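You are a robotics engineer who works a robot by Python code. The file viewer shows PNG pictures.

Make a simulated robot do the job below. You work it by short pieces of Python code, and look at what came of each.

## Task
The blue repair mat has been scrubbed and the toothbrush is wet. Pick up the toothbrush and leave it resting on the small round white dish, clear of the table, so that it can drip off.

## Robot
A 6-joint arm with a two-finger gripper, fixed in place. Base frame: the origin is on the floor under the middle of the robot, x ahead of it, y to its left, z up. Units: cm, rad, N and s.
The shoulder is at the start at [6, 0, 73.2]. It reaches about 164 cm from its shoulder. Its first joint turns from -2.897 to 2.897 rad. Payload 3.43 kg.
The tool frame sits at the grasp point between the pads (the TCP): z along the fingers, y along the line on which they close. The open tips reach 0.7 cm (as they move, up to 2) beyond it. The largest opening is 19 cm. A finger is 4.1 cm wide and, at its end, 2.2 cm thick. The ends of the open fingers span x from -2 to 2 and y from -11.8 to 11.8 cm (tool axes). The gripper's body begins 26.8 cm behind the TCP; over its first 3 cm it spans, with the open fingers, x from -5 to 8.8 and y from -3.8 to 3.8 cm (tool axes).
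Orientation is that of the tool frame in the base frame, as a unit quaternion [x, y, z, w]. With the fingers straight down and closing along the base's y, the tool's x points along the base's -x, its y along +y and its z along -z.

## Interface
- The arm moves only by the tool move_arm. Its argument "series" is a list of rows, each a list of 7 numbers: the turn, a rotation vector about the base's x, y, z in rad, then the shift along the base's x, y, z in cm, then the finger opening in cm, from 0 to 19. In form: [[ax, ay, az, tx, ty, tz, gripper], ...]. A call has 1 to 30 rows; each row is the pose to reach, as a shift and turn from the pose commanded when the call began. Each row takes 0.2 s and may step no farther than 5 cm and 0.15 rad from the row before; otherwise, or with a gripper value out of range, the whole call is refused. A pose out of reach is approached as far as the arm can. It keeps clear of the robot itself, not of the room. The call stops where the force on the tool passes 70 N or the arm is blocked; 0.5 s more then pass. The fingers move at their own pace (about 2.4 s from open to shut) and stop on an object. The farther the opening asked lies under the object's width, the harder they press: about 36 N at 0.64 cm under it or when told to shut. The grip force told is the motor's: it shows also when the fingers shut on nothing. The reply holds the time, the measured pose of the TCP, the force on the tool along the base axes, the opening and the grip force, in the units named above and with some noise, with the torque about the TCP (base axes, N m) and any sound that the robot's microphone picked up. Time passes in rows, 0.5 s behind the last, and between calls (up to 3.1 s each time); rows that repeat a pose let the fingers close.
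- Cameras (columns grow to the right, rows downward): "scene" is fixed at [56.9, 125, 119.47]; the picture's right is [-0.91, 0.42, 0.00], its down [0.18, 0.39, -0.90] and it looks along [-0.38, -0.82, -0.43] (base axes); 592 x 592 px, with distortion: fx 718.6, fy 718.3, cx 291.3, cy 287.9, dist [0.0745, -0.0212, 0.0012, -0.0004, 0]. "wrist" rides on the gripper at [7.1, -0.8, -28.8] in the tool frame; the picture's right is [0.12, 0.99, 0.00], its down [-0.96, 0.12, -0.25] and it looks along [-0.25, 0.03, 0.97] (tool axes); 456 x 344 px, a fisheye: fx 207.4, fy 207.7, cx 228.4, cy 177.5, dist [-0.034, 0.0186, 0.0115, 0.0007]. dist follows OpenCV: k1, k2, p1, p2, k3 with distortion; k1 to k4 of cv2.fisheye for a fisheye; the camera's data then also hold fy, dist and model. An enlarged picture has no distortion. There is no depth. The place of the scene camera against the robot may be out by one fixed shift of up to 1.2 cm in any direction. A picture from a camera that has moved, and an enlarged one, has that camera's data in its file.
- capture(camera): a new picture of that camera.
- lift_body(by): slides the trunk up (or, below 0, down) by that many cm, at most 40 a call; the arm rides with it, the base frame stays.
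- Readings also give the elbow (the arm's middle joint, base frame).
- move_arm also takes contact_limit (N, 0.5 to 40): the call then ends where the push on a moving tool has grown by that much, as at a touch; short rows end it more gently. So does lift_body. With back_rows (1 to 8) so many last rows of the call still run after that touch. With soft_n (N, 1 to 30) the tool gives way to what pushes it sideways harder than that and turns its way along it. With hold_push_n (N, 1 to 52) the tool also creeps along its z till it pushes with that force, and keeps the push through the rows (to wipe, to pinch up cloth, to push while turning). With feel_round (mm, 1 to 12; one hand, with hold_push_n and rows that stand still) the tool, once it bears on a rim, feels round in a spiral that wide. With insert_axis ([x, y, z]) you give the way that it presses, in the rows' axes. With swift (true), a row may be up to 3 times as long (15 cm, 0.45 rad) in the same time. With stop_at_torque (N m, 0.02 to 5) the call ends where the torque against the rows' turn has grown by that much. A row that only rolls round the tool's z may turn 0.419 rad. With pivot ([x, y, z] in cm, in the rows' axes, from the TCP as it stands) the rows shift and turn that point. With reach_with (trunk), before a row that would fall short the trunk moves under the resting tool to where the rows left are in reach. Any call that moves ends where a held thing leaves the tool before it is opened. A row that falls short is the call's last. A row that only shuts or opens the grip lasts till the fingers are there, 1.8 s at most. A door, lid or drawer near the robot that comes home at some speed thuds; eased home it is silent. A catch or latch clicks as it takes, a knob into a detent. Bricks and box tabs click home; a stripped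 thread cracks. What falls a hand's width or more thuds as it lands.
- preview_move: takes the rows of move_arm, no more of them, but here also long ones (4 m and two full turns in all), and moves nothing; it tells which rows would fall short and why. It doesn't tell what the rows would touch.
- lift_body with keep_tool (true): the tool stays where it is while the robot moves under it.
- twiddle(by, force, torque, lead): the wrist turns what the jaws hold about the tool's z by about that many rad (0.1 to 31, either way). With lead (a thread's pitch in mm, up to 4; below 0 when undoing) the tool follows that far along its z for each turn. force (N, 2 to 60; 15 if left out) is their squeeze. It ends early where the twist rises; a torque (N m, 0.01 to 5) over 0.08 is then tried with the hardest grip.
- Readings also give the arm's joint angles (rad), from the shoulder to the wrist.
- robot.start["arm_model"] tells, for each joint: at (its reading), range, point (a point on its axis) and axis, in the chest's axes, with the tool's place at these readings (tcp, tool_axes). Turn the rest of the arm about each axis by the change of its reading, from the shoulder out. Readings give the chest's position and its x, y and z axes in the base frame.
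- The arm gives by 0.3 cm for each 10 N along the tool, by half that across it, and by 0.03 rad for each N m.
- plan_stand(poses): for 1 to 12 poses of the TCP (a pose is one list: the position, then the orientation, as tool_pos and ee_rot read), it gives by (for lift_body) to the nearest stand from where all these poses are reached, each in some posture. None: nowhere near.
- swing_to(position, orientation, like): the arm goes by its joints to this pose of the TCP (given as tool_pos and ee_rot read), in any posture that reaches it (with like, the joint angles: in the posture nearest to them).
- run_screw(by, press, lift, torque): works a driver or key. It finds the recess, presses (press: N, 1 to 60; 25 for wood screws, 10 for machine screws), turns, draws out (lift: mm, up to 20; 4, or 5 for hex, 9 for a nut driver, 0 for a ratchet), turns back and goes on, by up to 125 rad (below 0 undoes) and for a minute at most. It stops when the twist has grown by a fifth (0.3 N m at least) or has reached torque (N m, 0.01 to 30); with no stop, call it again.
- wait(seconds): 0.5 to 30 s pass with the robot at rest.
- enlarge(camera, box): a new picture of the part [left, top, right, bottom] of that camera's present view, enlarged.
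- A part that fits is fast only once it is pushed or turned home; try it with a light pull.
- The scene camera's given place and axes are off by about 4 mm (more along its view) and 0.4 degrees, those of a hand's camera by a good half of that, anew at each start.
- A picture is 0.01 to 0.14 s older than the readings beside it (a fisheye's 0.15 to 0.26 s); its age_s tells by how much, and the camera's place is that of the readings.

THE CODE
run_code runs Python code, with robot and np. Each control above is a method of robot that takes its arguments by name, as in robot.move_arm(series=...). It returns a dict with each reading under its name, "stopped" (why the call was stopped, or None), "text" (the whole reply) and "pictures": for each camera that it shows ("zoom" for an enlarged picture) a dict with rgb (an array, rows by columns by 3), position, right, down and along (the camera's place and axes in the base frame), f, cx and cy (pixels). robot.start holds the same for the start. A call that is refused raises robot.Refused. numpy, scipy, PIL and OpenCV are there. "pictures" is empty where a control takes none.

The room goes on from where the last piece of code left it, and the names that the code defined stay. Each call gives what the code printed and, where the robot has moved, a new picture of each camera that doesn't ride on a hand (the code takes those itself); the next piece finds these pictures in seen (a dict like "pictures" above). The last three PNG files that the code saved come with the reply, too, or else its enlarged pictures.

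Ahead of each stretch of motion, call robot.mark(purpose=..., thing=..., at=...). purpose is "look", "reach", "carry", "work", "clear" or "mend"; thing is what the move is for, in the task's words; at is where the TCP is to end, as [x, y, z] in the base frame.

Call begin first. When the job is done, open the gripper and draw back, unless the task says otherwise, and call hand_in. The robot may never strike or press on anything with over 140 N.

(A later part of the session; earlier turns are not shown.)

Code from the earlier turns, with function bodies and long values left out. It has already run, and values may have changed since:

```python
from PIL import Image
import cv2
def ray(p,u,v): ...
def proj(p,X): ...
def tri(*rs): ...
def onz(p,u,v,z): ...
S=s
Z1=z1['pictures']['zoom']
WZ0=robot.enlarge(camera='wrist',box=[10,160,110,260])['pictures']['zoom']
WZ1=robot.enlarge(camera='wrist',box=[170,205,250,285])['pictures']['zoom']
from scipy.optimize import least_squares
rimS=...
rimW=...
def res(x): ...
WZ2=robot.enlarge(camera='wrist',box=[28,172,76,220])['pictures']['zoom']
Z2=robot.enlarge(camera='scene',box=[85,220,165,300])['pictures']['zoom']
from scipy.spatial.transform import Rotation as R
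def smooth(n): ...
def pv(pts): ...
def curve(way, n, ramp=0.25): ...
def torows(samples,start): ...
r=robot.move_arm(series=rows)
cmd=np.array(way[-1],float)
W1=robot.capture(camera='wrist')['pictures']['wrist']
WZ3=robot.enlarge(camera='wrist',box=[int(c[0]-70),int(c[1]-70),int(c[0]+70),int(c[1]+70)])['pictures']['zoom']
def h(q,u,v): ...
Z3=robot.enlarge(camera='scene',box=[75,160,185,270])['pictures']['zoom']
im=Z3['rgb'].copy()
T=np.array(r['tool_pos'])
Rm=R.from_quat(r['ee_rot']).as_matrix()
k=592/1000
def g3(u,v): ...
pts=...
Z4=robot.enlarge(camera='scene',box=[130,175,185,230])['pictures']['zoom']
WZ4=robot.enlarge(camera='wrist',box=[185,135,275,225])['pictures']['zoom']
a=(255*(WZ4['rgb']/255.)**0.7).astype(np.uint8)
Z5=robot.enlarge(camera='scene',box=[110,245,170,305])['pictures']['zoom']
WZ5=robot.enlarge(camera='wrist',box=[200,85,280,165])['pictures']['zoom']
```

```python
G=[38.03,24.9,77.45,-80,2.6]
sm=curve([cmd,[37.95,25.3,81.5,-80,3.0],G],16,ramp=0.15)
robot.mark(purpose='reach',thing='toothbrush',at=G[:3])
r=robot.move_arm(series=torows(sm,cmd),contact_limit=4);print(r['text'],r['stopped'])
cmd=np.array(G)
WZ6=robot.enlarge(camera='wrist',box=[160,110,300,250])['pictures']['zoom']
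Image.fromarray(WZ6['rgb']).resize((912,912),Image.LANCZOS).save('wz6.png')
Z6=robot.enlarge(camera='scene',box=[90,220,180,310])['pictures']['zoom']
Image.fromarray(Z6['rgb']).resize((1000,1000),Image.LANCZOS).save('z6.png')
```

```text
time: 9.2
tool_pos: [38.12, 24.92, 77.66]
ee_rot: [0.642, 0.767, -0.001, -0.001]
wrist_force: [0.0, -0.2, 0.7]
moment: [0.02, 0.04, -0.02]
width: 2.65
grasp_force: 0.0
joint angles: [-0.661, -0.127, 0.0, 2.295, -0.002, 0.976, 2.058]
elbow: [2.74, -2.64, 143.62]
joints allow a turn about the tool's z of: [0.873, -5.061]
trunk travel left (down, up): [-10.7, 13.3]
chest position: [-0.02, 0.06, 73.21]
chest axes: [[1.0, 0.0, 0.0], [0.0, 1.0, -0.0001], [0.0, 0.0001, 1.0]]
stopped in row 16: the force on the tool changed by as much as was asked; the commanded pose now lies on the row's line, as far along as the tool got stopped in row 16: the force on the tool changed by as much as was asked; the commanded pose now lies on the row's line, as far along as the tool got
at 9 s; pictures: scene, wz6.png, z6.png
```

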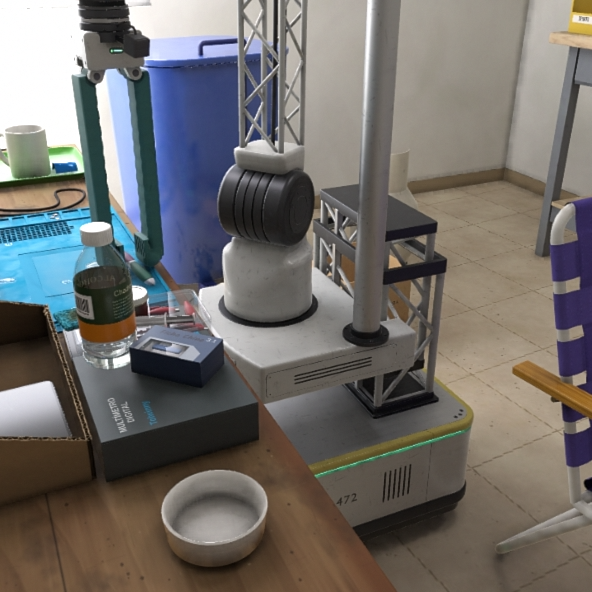

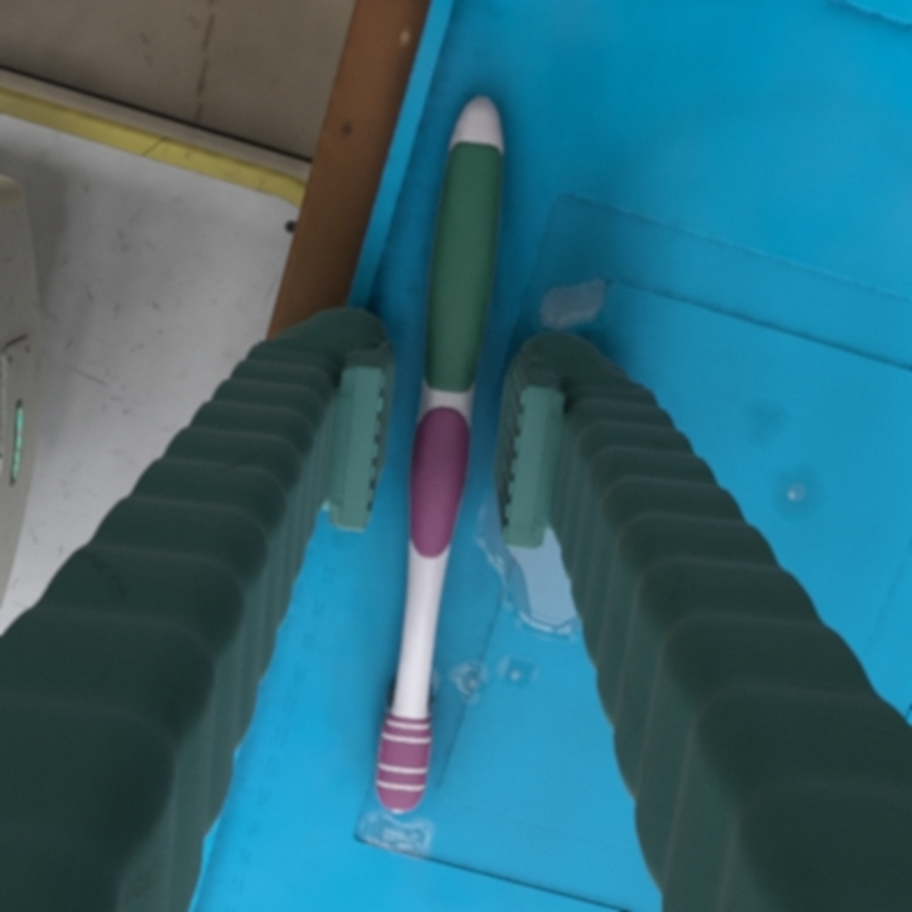

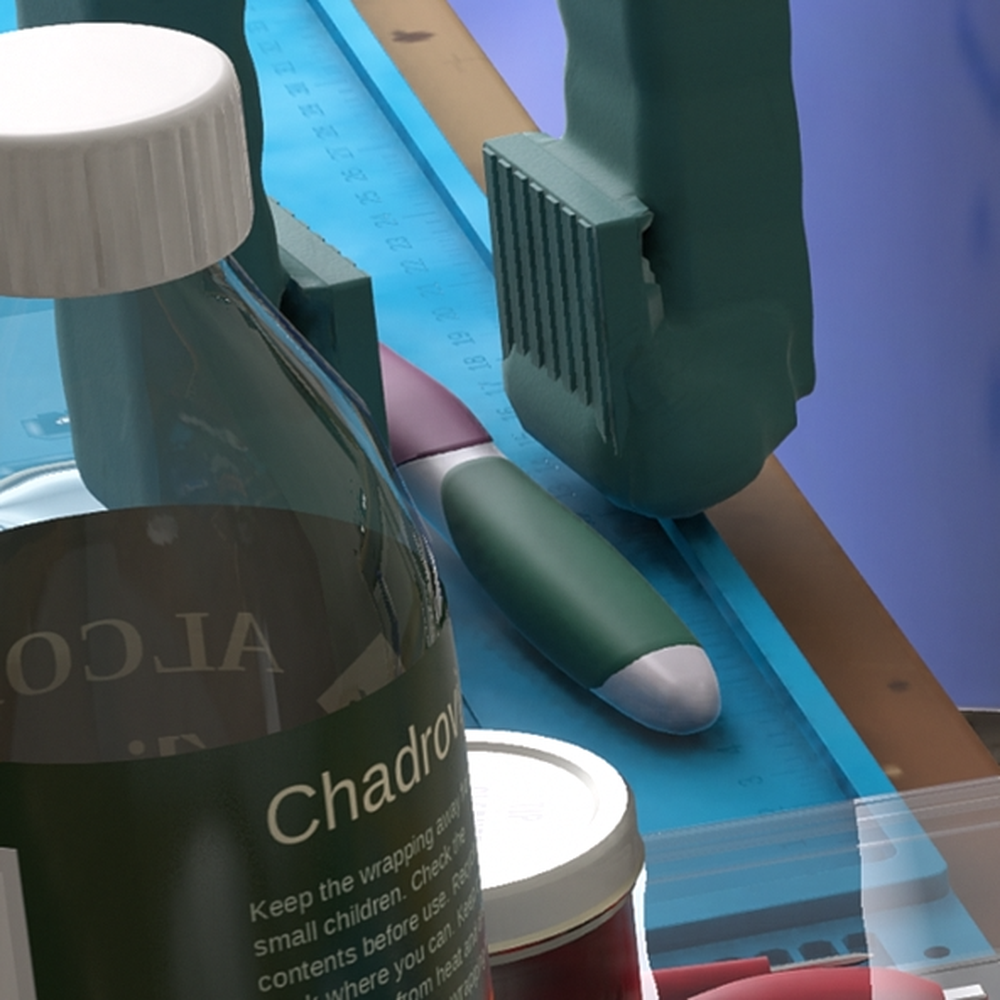

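```python
robot.mark(purpose='reach',thing='toothbrush',at=[38.1,24.9,77.45])
r=robot.move_arm(series=[[0,0,0,0,0,0,1.9],[0,0,0,0,0,-0.18,1.9],[0,0,0,0,0,-0.18,0.85],[0,0,0,0,0,-0.18,0.85]]);print(r['text'],r['stopped'])
WZ7=robot.enlarge(camera='wrist',box=[160,110,300,250])['pictures']['zoom']
Image.fromarray(WZ7['rgb']).resize((912,912),Image.LANCZOS).save('wz7.png')
Z7=robot.enlarge(camera='scene',box=[90,220,180,310])['pictures']['zoom']
Image.fromarray(Z7['rgb']).resize((1000,1000),Image.LANCZOS).save('z7.png')
```

```text
time: 10.9
tool_pos: [38.07, 24.94, 77.58]
ee_rot: [0.643, 0.766, -0.002, 0.002]
wrist_force: [-0.5, -0.3, 6.4]
mean force: [-0.79, -0.29, 6.08]
moment: [-0.06, -0.02, 0.02]
width: 1.29
grasp_force: 18.8
joint angles: [-0.663, -0.129, 0.0, 2.297, -0.003, 0.976, 2.061]
elbow: [2.53, -2.74, 143.96]
joints allow a turn about the tool's z of: [0.873, -5.061]
trunk travel left (down, up): [-10.7, 13.3]
chest position: [-0.03, 0.06, 73.22]
chest axes: [[1.0, 0.0, 0.0001], [0.0, 1.0, 0.0], [-0.0001, 0.0, 1.0]] None
at 11 s; pictures: scene, wz7.png, z7.png
```

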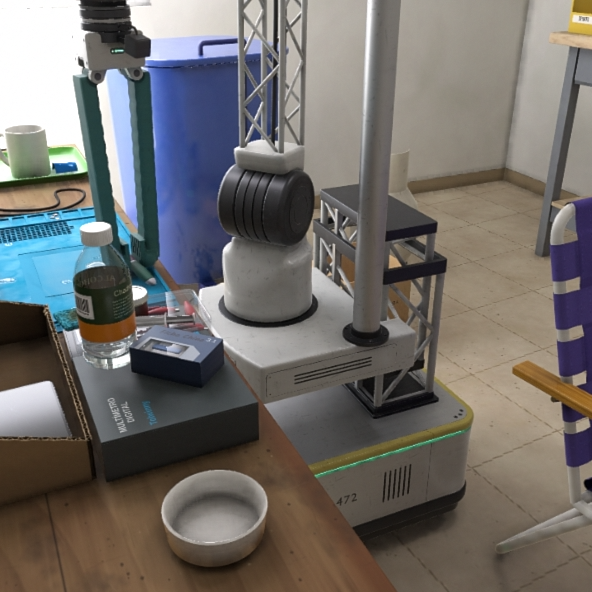

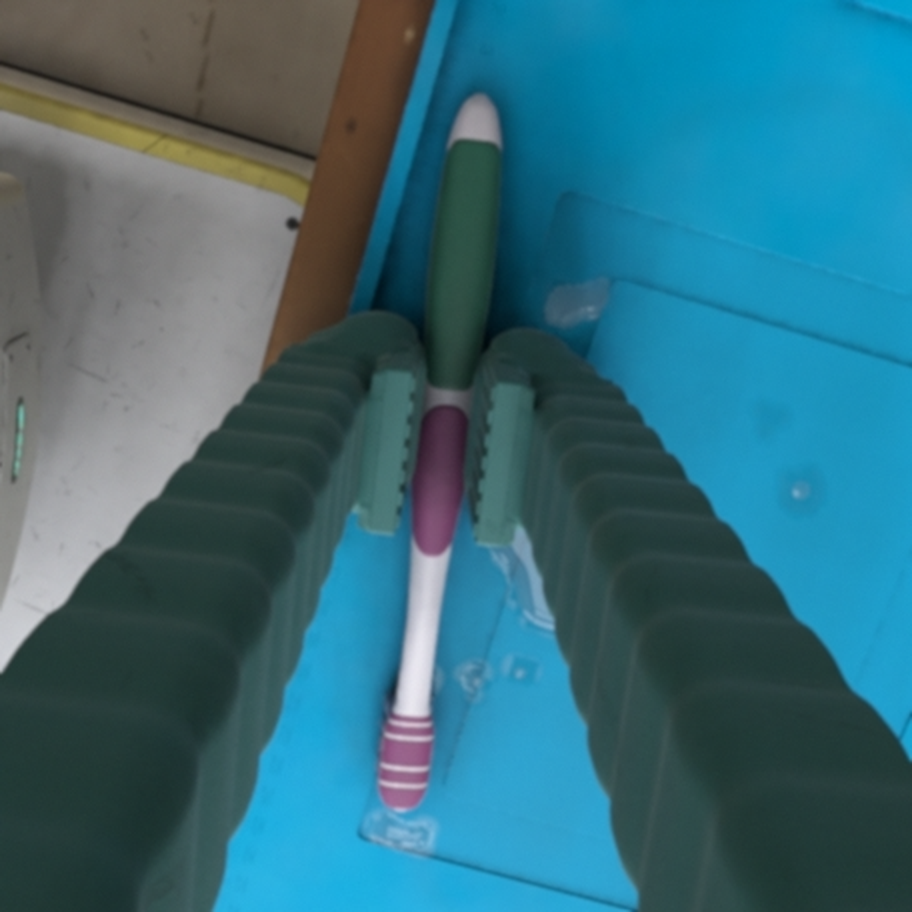

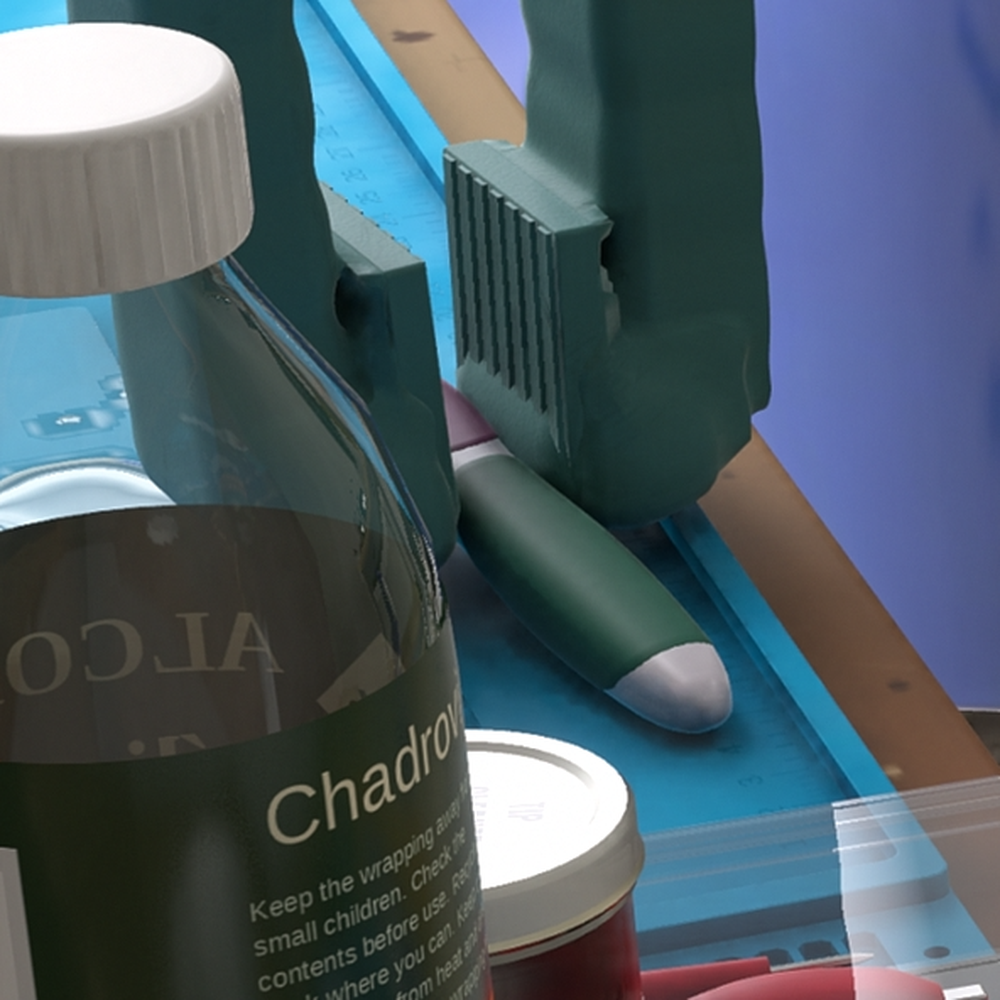

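```python
robot.mark(purpose='carry',thing='toothbrush',at=[43.8,80.2,80])
r=robot.move_arm(series=[[0,0,0,0,0,zz,0.85] for zz in (0.4,1.3,2.8,4.5,6.0)]);print(r['text'],r['stopped'])
WZ8=robot.enlarge(camera='wrist',box=[160,110,300,250])['pictures']['zoom']
Image.fromarray(WZ8['rgb']).resize((912,912),Image.LANCZOS).save('wz8.png')
Z8=robot.enlarge(camera='scene',box=[80,180,180,280])['pictures']['zoom']
Image.fromarray(Z8['rgb']).resize((1000,1000),Image.LANCZOS).save('z8.png')
```

```text
time: 12.6
tool_pos: [38.01, 24.76, 83.51]
ee_rot: [0.643, 0.766, -0.001, 0.0]
wrist_force: [-0.2, -0.3, 0.2]
moment: [-0.03, 0.0, -0.01]
width: 1.15
grasp_force: 15.2
joint angles: [-0.661, -0.173, 0.0, 2.208, -0.002, 1.107, 2.058]
elbow: [0.34, -4.43, 143.87]
joints allow a turn about the tool's z of: [0.873, -5.061]
trunk travel left (down, up): [-10.7, 13.3]
chest position: [-0.02, 0.06, 73.21]
chest axes: [[1.0, 0.0, 0.0], [0.0, 1.0, -0.0001], [0.0, 0.0001, 1.0]] None
at 13 s; pictures: scene, wz8.png, z8.png
```

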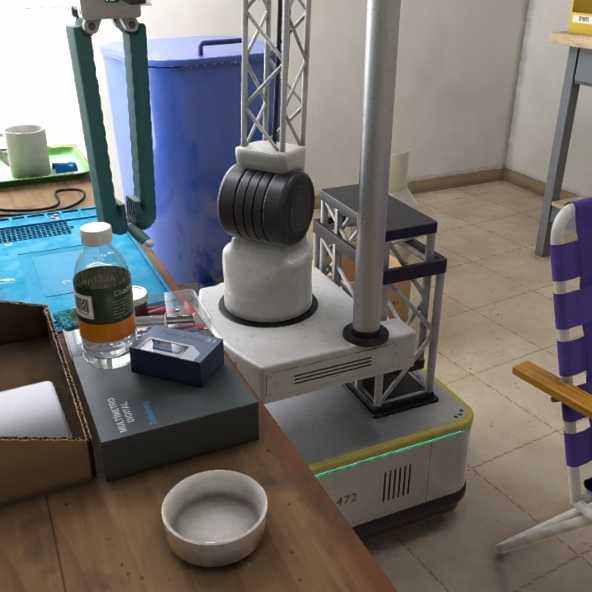

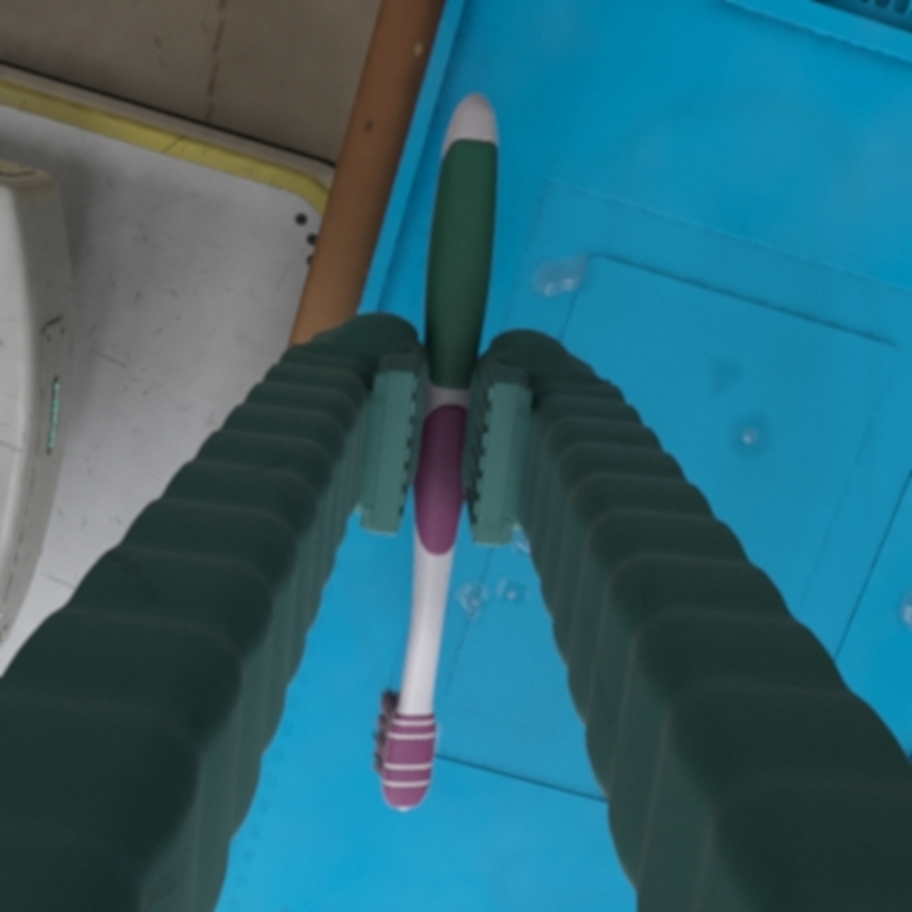

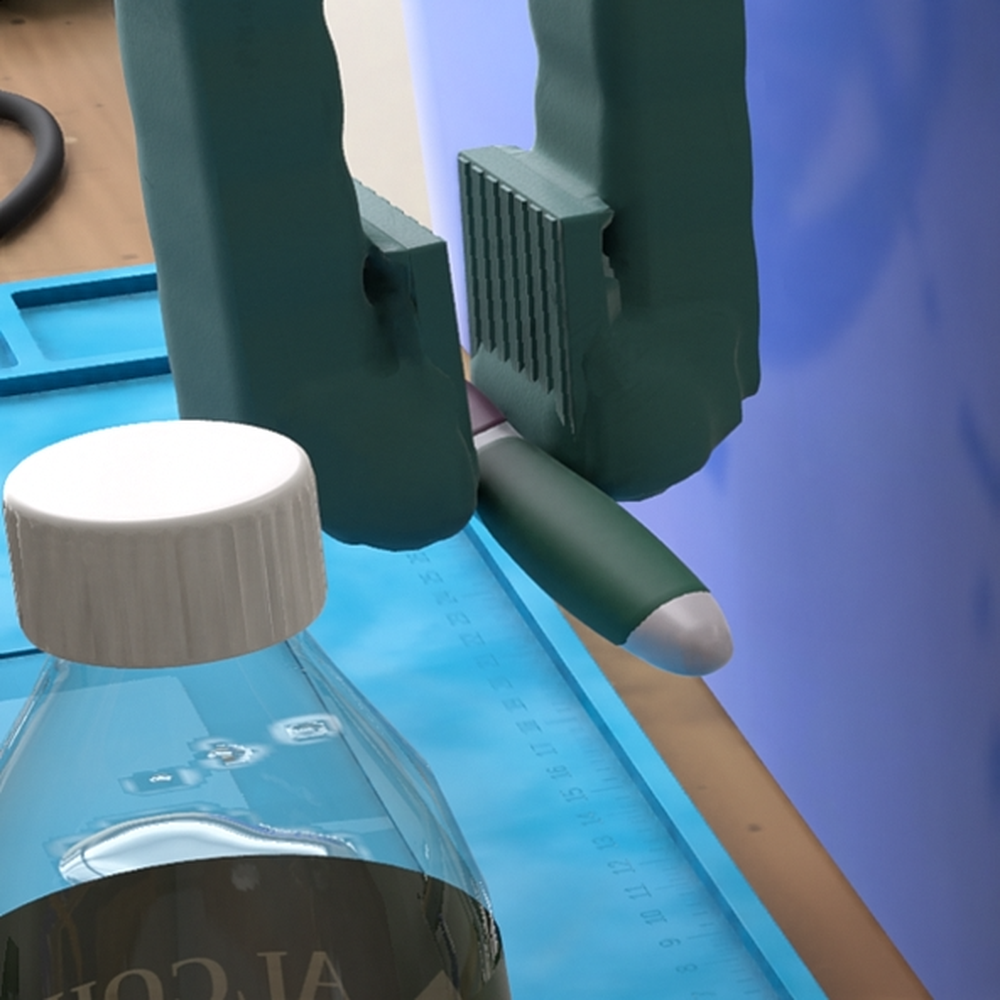

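```python
q=robot.enlarge(camera='wrist',box=[160,110,300,250]);print({k:v for k,v in q.items() if k!='pictures'})
WZ9=q['pictures']['zoom']
both=np.concatenate([x['rgb'][30:420,170:280] for x in (WZ6,WZ7,WZ8,WZ9)],1)
Image.fromarray(both).resize((both.shape[1]*3,both.shape[0]*3),Image.LANCZOS).save('cmp.png')
# dish with scene camera corrected
def shifted(q,sh):
    q=dict(q);q['position']=np.array(q['position'])+sh;return q
for al in (-0.6,0,0.6):
    sh=-0.57*S['right']+0.25*S['down']+al*S['along']
    def res(x):
        rr=[]
        for q_,pts in((shifted(Z1,sh),rimS),(WZ1,rimW)):
            for u,v in pts:
                P=onz(q_,u,v,x[2]);rr.append(np.hypot(P[0]-x[0],P[1]-x[1])-x[3])
        return rr
    f=least_squares(res,[44,80,78,4]);print(al,np.round(f.x,2),np.round(np.std(f.fun),3))
```

```text
{'stopped': None, 'text': '2.97 times; it has an f, cx and cy of its own', '2.97 times; it has an f, cx and cy of its own': ''}
-0.6 [44.11 80.08 77.27  4.37] 0.066
0 [44.01 80.07 77.44  4.34] 0.058
0.6 [43.91 80.06 77.62  4.31] 0.057
at 13 s; pictures: cmp.png
```

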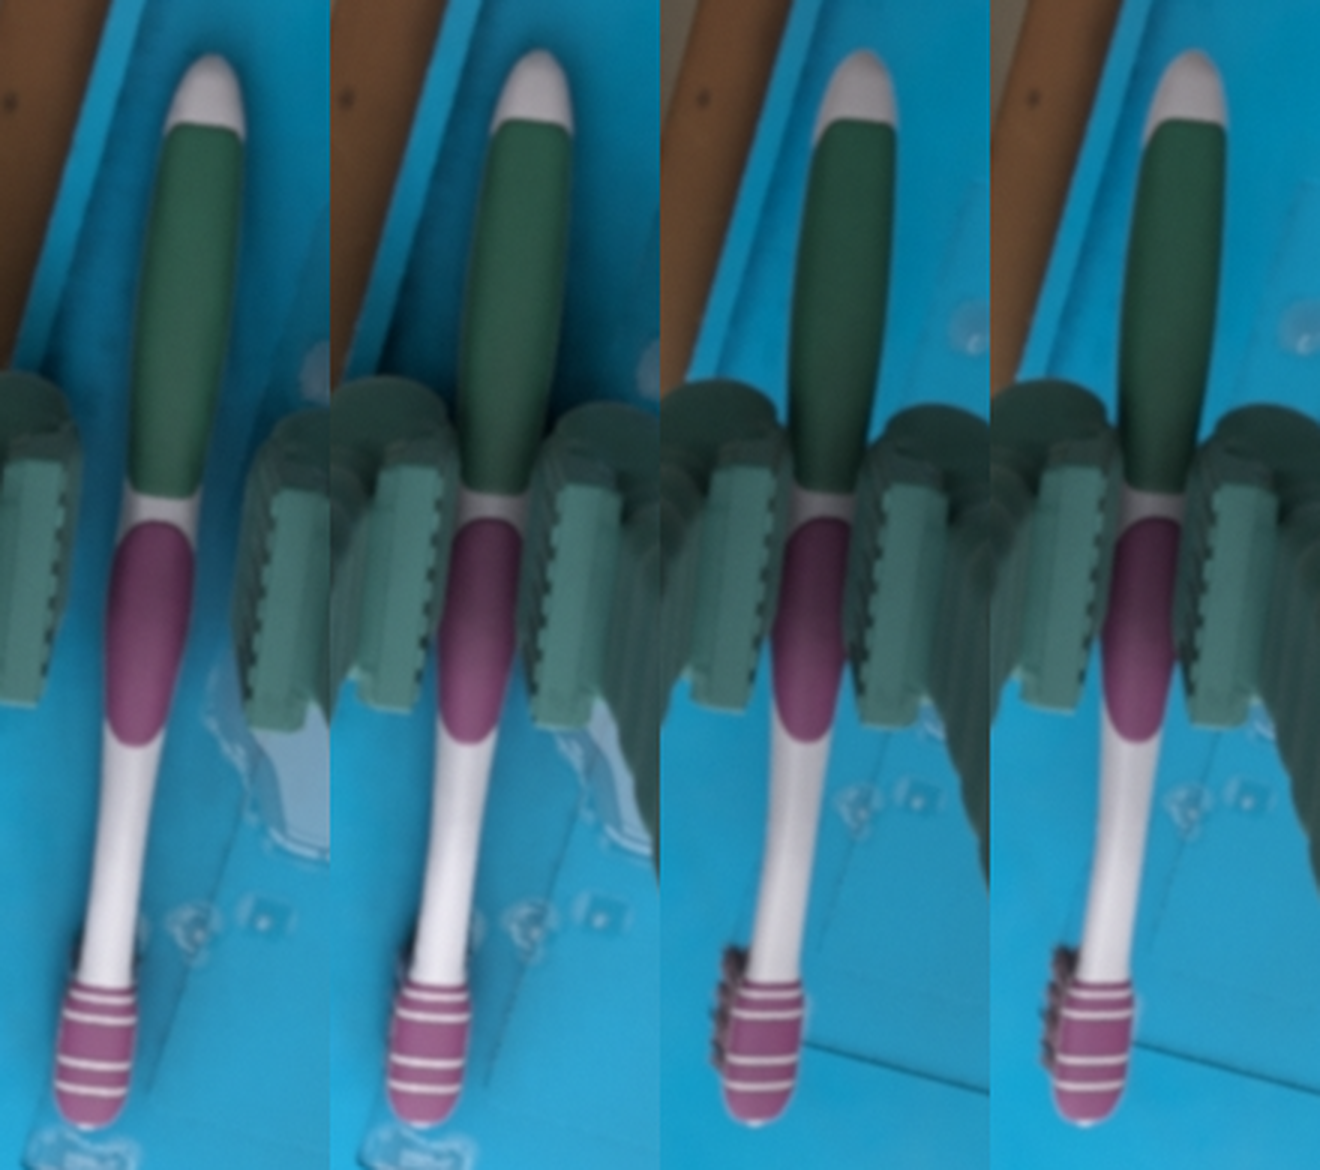

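```python
print('bottle cap',tri(ray(W1,369,1),ray(shifted(S,-0.57*S['right']+0.25*S['down']),96,233)))
cmd=np.array([38.03,24.9,83.55,-80,0.85])
way=[cmd,[38.3,28,91,-78,.85],[39.5,38,98.5,-68,.85],[41.5,52,101,-50,.85],[43,67,99,-32,.85],[43.7,77,92,-22,.85],[43.8,80.1,84,-20,.85]]
sm=curve(way,24);rows=torows(sm,cmd)
print(np.linalg.norm(np.diff(sm[:,:3],axis=0),axis=1).max())
t=robot.preview_move(series=rows)['text'];print(t)
assert 'every row' in t
robot.mark(purpose='carry',thing='toothbrush',at=[43.8,80.1,79.3])
r=robot.move_arm(series=rows);print(r['text'],r['stopped'])
cmd=np.array(way[-1])
WZ10=robot.enlarge(camera='wrist',box=[160,110,300,250])['pictures']['zoom']
Image.fromarray(WZ10['rgb']).resize((912,912),Image.LANCZOS).save('wz10.png')
Z10=robot.enlarge(camera='scene',box=[60,320,330,590])['pictures']['zoom']
Image.fromarray(Z10['rgb']).resize((1184,1184),Image.LANCZOS).save('z10.png')
```

```text
bottle cap (array([47.26587941, 55.78492454, 93.43880203]), [0.055130112325938244, 0.05513011232593682])
3.8761767048032874
every row is in reach
time: 17.8
tool_pos: [43.79, 80.29, 83.9]
ee_rot: [0.174, 0.985, -0.002, 0.0]
wrist_force: [0.1, 1.0, -0.5]
moment: [-0.01, 0.0, -0.02]
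width: 1.15
grasp_force: 14.7
joint angles: [-1.129, 0.496, 0.0, 1.318, 0.0, 1.33, 1.478]
elbow: [22.37, 34.2, 133.16]
joints allow a turn about the tool's z of: [1.396, -4.363]
trunk travel left (down, up): [-10.7, 13.3]
chest position: [-0.02, 0.08, 73.21]
chest axes: [[1.0, 0.0, 0.0], [0.0, 1.0, -0.0004], [0.0, 0.0004, 1.0]] None
at 18 s; pictures: scene, wz10.png, z10.png
```

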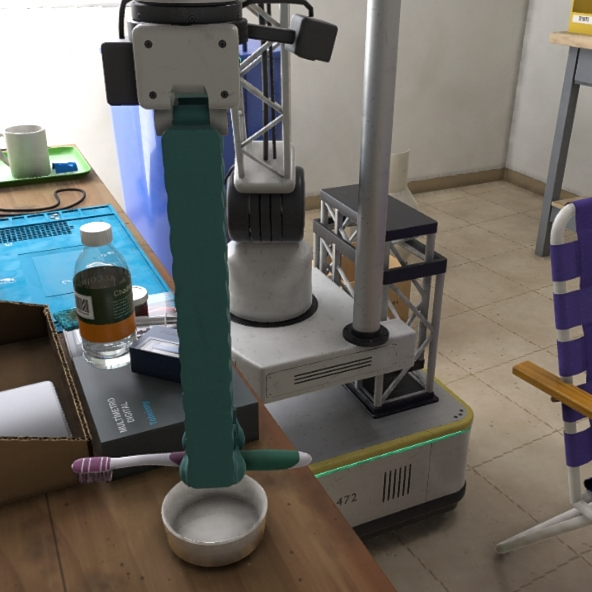

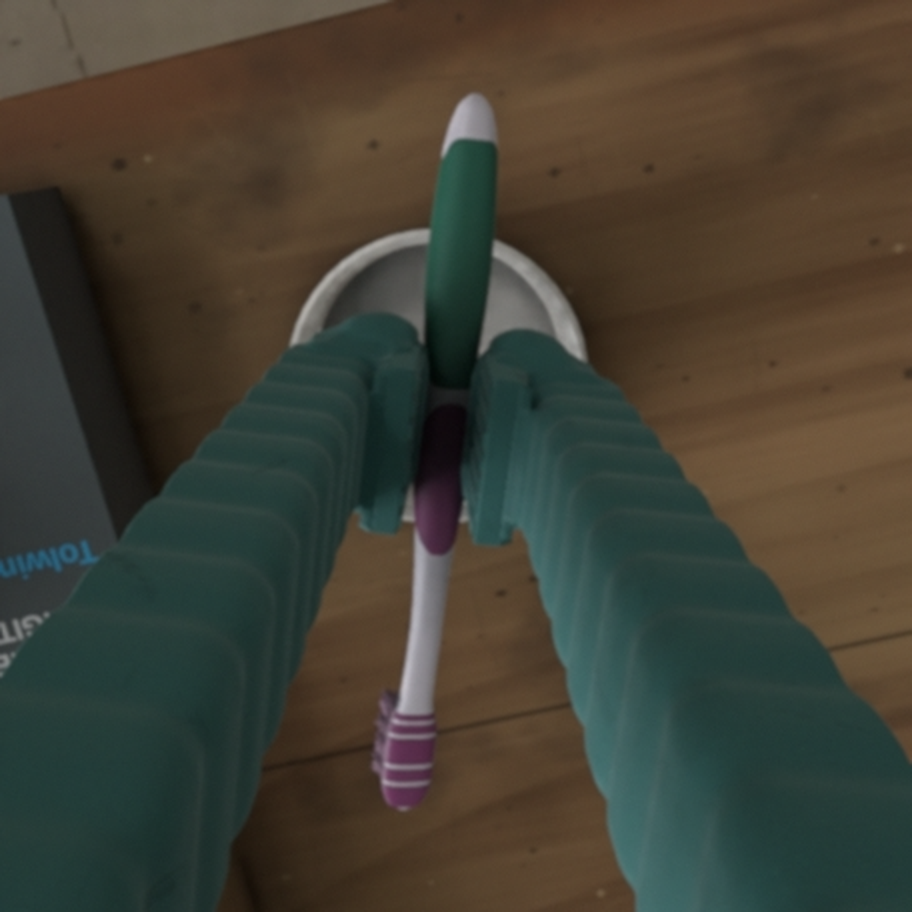

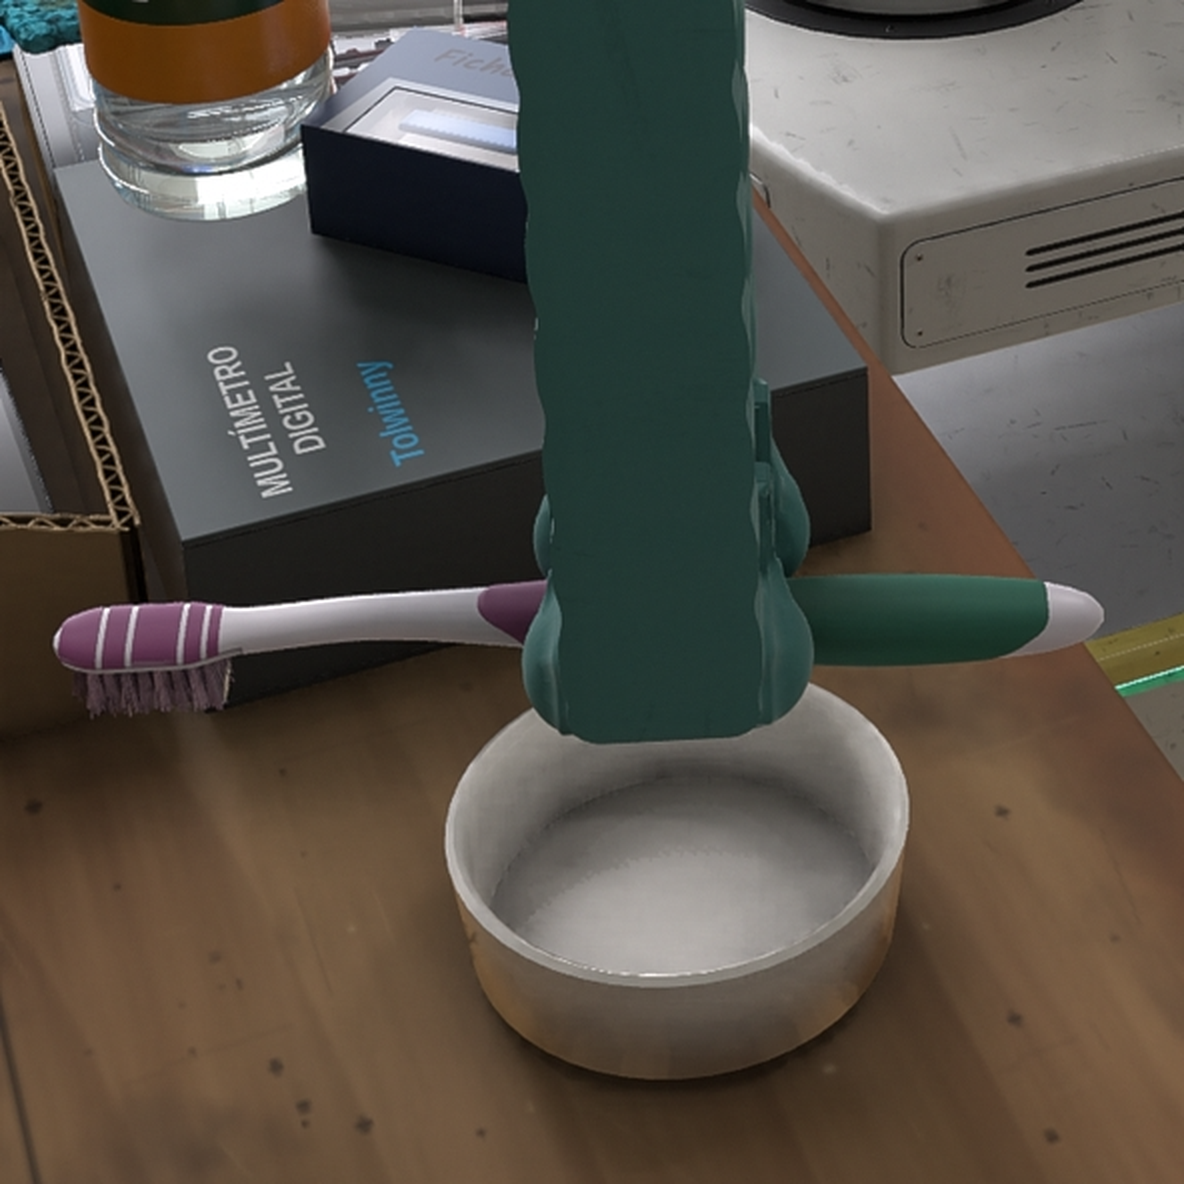

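```python
rimW2=[(291,343),(305,303),(335,266),(380,238),(425,229),(500,241),(540,268),(570,305),(586,355),(408,521),(465,523)]
rimW2=[((u+.5)/2-.5,(v+.5)/2-.5) for u,v in rimW2]
T=np.array(r['tool_pos']);Rm=R.from_quat(r['ee_rot']).as_matrix()
pairs=[('tail',(476,93),(1104,615)),('head tip',(403,810),(53,645)),('purple tip',(439,555),(477,600)),('green/white',(480,139),(1047,590)),('box top',(8,196),(867,366)),('box bot',(58,187),(872,529)),('spotA',(373,145),(1002,811)),('spotB',(554,172),(1015,1018)),('spotC',(648,168),(1052,1137))]
def res(x):
    rr=[];sh=x[4:7]
    for q_,pts,wt in((shifted(Z1,sh),rimS,1),(WZ1,rimW,.5),(WZ10,rimW2,1)):
        for u,v in pts:
            P=onz(q_,u,v,x[2]);rr.append(wt*(np.hypot(P[0]-x[0],P[1]-x[1])-x[3]))
    for n,a,b in pairs:
        rr.append(2*tri(h(WZ10,*a),h(shifted(Z10,sh),*b))[1][0])
    return rr
f=least_squares(res,[44,80,77.5,4.3,0.5,-0.1,-0.2]);print(np.round(f.x,2),np.round(f.fun,2))
sh=f.x[4:7];D=f.x[:4]
for n,a,b in pairs:
    X,e=tri(h(WZ10,*a),h(shifted(Z10,sh),*b));print(n,np.round(X,2),np.round(Rm.T@(X-T),2),np.round(e,2))
print('dish in tool',Rm.T@(D[:3]-T))
# brush centre line from scene silhouettes, on the tool's mid plane
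for u,v0,v1 in [(1040,582,652),(960,575,661),(900,574,665),(830,575,665),(520,582,645),(470,588,641),(430,592,640),(380,596,641),(300,603,646),(240,606,650)]:
    o,d=h(shifted(Z10,sh),u,(v0+v1)/2);o=Rm.T@(o-T);d=Rm.T@d
    t=(0.2-o[1])/d[1];print(u,np.round(o+t*d,2),'thick',round((v1-v0)/2/Z10['f']*t*np.dot(Rm@d,S['along'])**2,2))
```

```text
[ 4.382e+01  7.993e+01  7.780e+01  4.330e+00  3.900e-01 -4.500e-01
  1.000e-02] [-0.   -0.    0.05  0.   -0.06 -0.09 -0.01 -0.03 -0.02  0.01 -0.01 -0.04
 -0.05 -0.03 -0.    0.01 -0.   -0.01  0.08  0.09  0.02 -0.01 -0.04 -0.07
  0.01  0.05  0.05  0.05  0.    0.02 -0.    0.01 -0.03  0.    0.04  0.04
  0.01  0.05  0.    0.1   0.12  0.02  0.03  0.05]
tail [36.35 82.65 81.95] [ 7.8  -0.32  1.95] [0.02 0.02]
head tip [54.13 76.61 82.8 ] [-10.97   0.09   1.1 ] [0. 0.]
purple tip [47.08 79.25 83.37] [-3.45  0.15  0.53] [0.03 0.03]
green/white [37.41 82.49 82.75] [ 6.75 -0.12  1.14] [0. 0.]
box top [36.04 70.14 79.57] [  3.8  -12.17   4.38] [0.05 0.05]
box bot [36.01 70.1  75.12] [  3.83 -12.2    8.83] [0.06 0.06]
spotA [36.99 79.52 74.97] [ 6.13 -3.02  8.94] [0.01 0.01]
spotB [38.99 84.58 74.92] [5.99 2.42 8.97] [0.02 0.02]
spotC [39.52 87.34 74.86] [6.43 5.2  9.02] [0.02 0.02]
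dish in tool [-0.145771   -0.29940251  6.1009099 ]
1040 [6.59 0.2  1.49] thick 1.24
960 [5.14 0.2  1.43] thick 1.52
900 [4.05 0.2  1.39] thick 1.6
830 [2.79 0.2  1.32] thick 1.58
520 [-2.73  0.2   0.83] thick 1.08
470 [-3.62  0.2   0.8 ] thick 0.91
430 [-4.32  0.2   0.79] thick 0.82
380 [-5.2   0.2   0.79] thick 0.77
300 [-6.61  0.2   0.83] thick 0.73
240 [-7.66  0.2   0.85] thick 0.74
at 18 s; pictures: none, as the robot has not moved
```

```python
ax=np.array([0.342,0.94,0]);th=0.122
R2=R.from_rotvec(ax*th).as_matrix()@Rm
Tt=D[:3]-R2@np.array([-0.2,-0.2,1.80]);d=Tt-T;print(Tt,d)
rows=[]
for t in smooth(8):
    rows.append([*(ax*th*t),d[0]*t,d[1]*t,0,0.85])
zs=[-0.3,-0.8,-1.3,-1.8,-2.3,-2.8,-3.2,-3.55]
for q,zz in zip(rows,zs): q[5]=zz
for zz in [-3.8,-4.0,*np.arange(-4.12,d[2]-0.31,-0.08)]:
    q=list(rows[-1]);q[5]=float(zz);rows.append(q)
rows=[[float(a) for a in q] for q in rows]
t=robot.preview_move(series=rows)['text'];print(t,len(rows));assert 'every row' in t
robot.mark(purpose='carry',thing='toothbrush',at=[float(a) for a in Tt])
r=robot.move_arm(series=rows,contact_limit=2);print(r['text'])
WZ11=robot.enlarge(camera='wrist',box=[160,110,300,250])['pictures']['zoom']
Image.fromarray(WZ11['rgb']).resize((912,912),Image.LANCZOS).save('wz11.png')
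Z11=robot.enlarge(camera='scene',box=[60,330,322,592])['pictures']['zoom']
Image.fromarray(Z11['rgb']).resize((1184,1184),Image.LANCZOS).save('z11.png')
```

```text
[43.90921488 80.12286739 79.6105785 ] [ 0.11921488 -0.16713261 -4.2894215 ]
every row is in reach 16
time: 20.8
tool_pos: [43.91, 80.02, 79.77]
ee_rot: [0.172, 0.983, 0.012, -0.061]
wrist_force: [0.2, -1.1, 1.3]
moment: [-0.04, 0.02, 0.0]
width: 1.15
grasp_force: 15.3
joint angles: [-1.072, 0.513, 0.0, 1.377, 0.127, 1.271, 1.379]
elbow: [24.84, 33.84, 132.69]
joints allow a turn about the tool's z of: [1.571, -4.363]
trunk travel left (down, up): [-10.7, 13.3]
chest position: [-0.02, 0.08, 73.21]
chest axes: [[1.0, -0.0001, 0.0], [0.0001, 1.0, -0.0003], [0.0, 0.0003, 1.0]]
stopped in row 13: the force on the tool changed by as much as was asked; the commanded pose now lies on the row's line, as far along as the tool got
at 21 s; pictures: scene, wz11.png, z11.png
```

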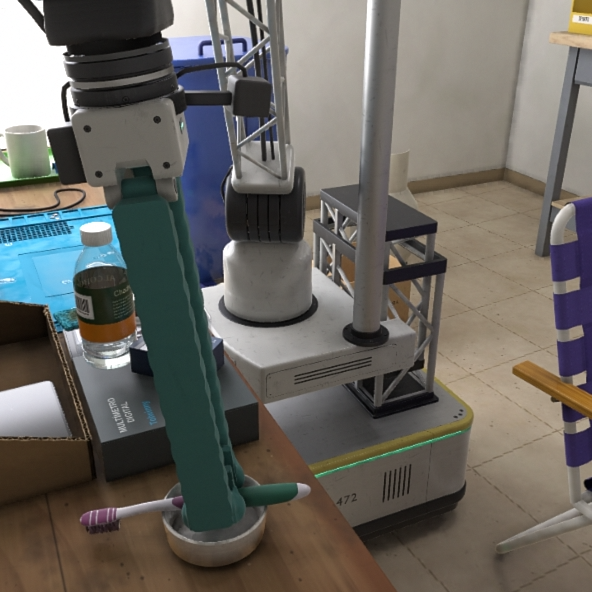

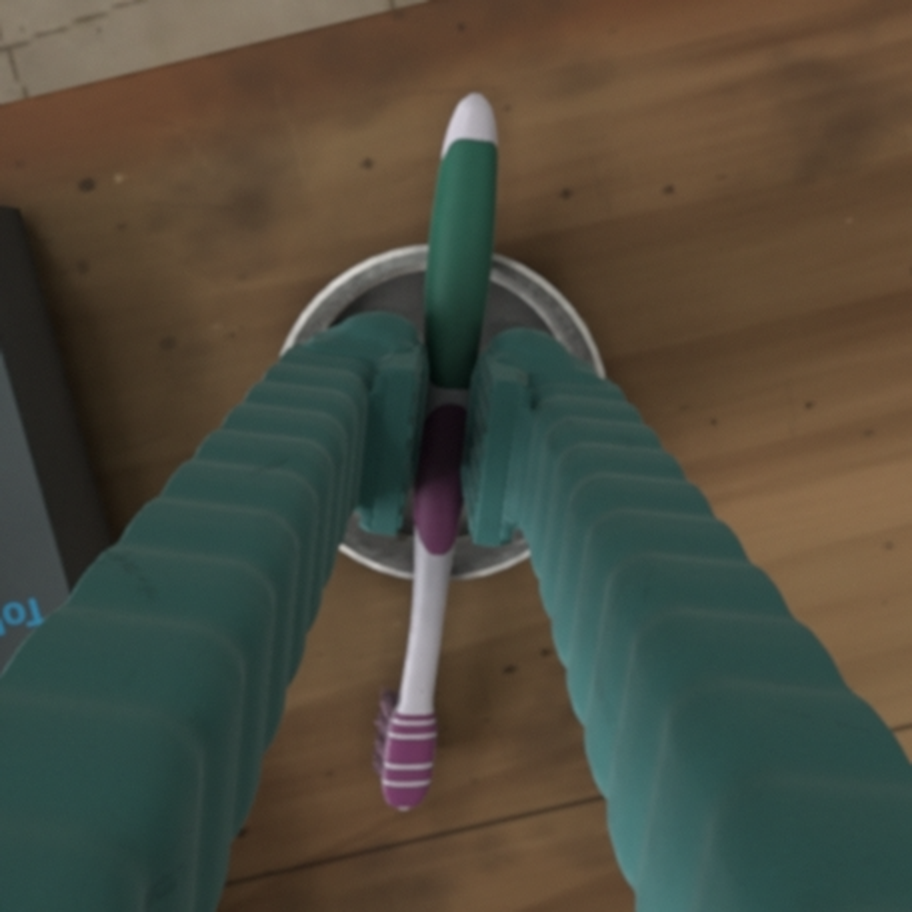

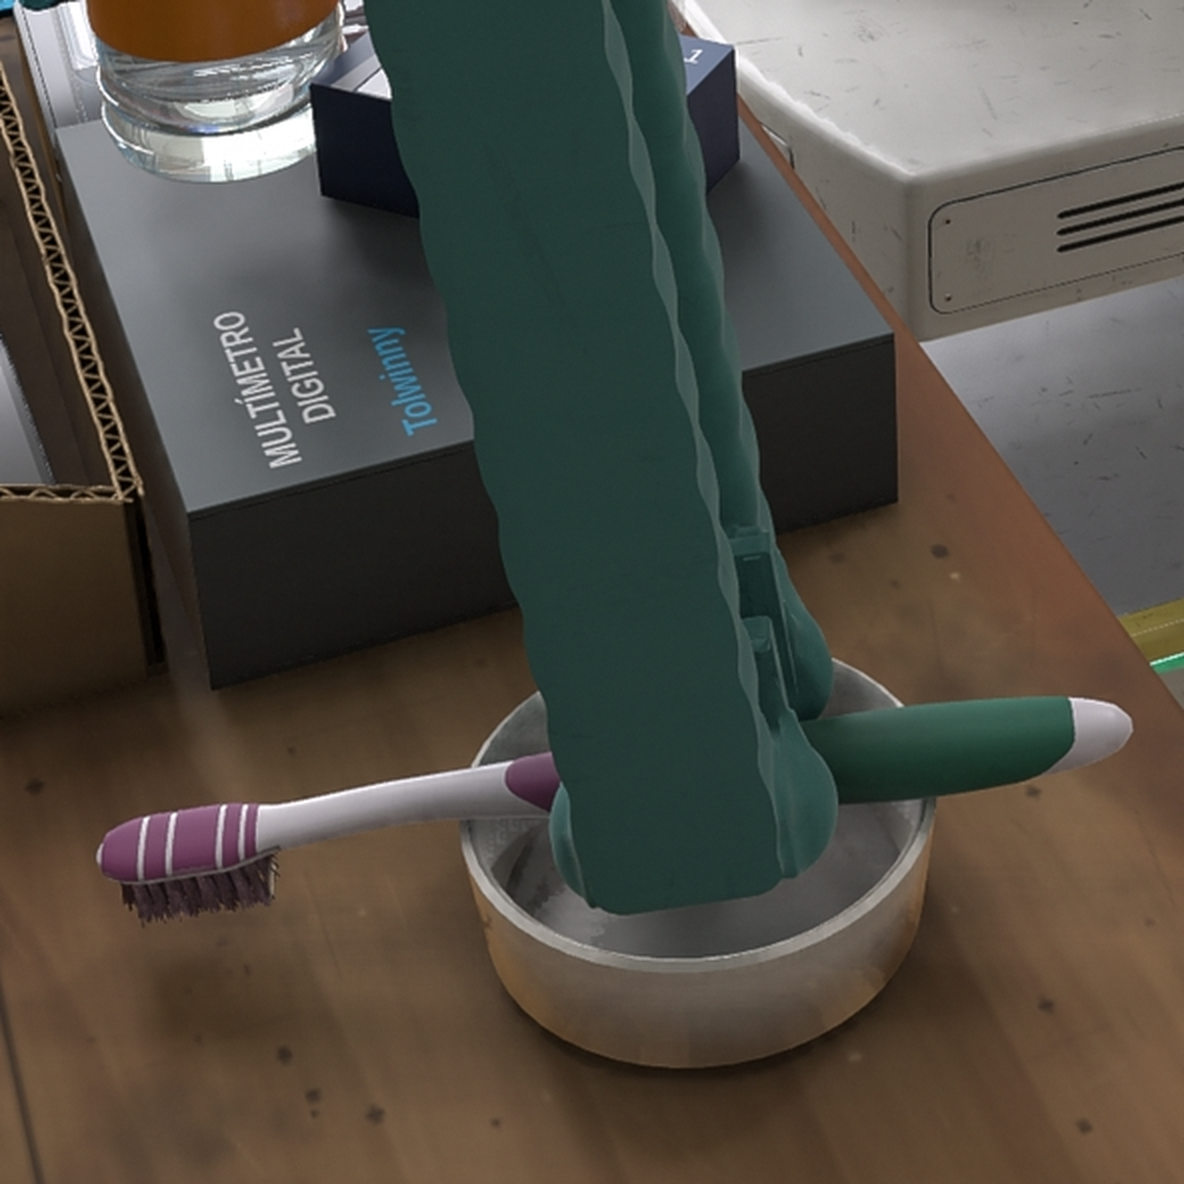

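```python
robot.mark(purpose='clear',thing='toothbrush',at=[45.2,79.5,93])
r=robot.move_arm(series=[[0,0,0,0,0,0,g] for g in (1.3,1.7,2.1,2.5)]);print(r['text'])
WZ12=robot.enlarge(camera='wrist',box=[160,110,300,250])['pictures']['zoom']
Image.fromarray(WZ12['rgb']).resize((912,912),Image.LANCZOS).save('wz12.png')
Z12=robot.enlarge(camera='scene',box=[60,330,322,592])['pictures']['zoom']
Image.fromarray(Z12['rgb']).resize((1184,1184),Image.LANCZOS).save('z12.png')
```

```text
time: 22.0
tool_pos: [43.87, 80.03, 79.73]
ee_rot: [0.172, 0.983, 0.011, -0.061]
wrist_force: [-0.4, -0.5, -0.2]
mean force: [0.05, -0.36, 0.71]
moment: [-0.01, -0.03, 0.02]
width: 2.51
grasp_force: 0.1
joint angles: [-1.072, 0.513, 0.0, 1.377, 0.126, 1.272, 1.381]
elbow: [24.72, 34.33, 132.63]
joints allow a turn about the tool's z of: [1.571, -4.363]
trunk travel left (down, up): [-10.7, 13.3]
chest position: [-0.02, 0.08, 73.21]
chest axes: [[1.0, 0.0, -0.0001], [0.0, 1.0, -0.0004], [0.0001, 0.0004, 1.0]]
at 22 s; pictures: scene, wz12.png, z12.png
```

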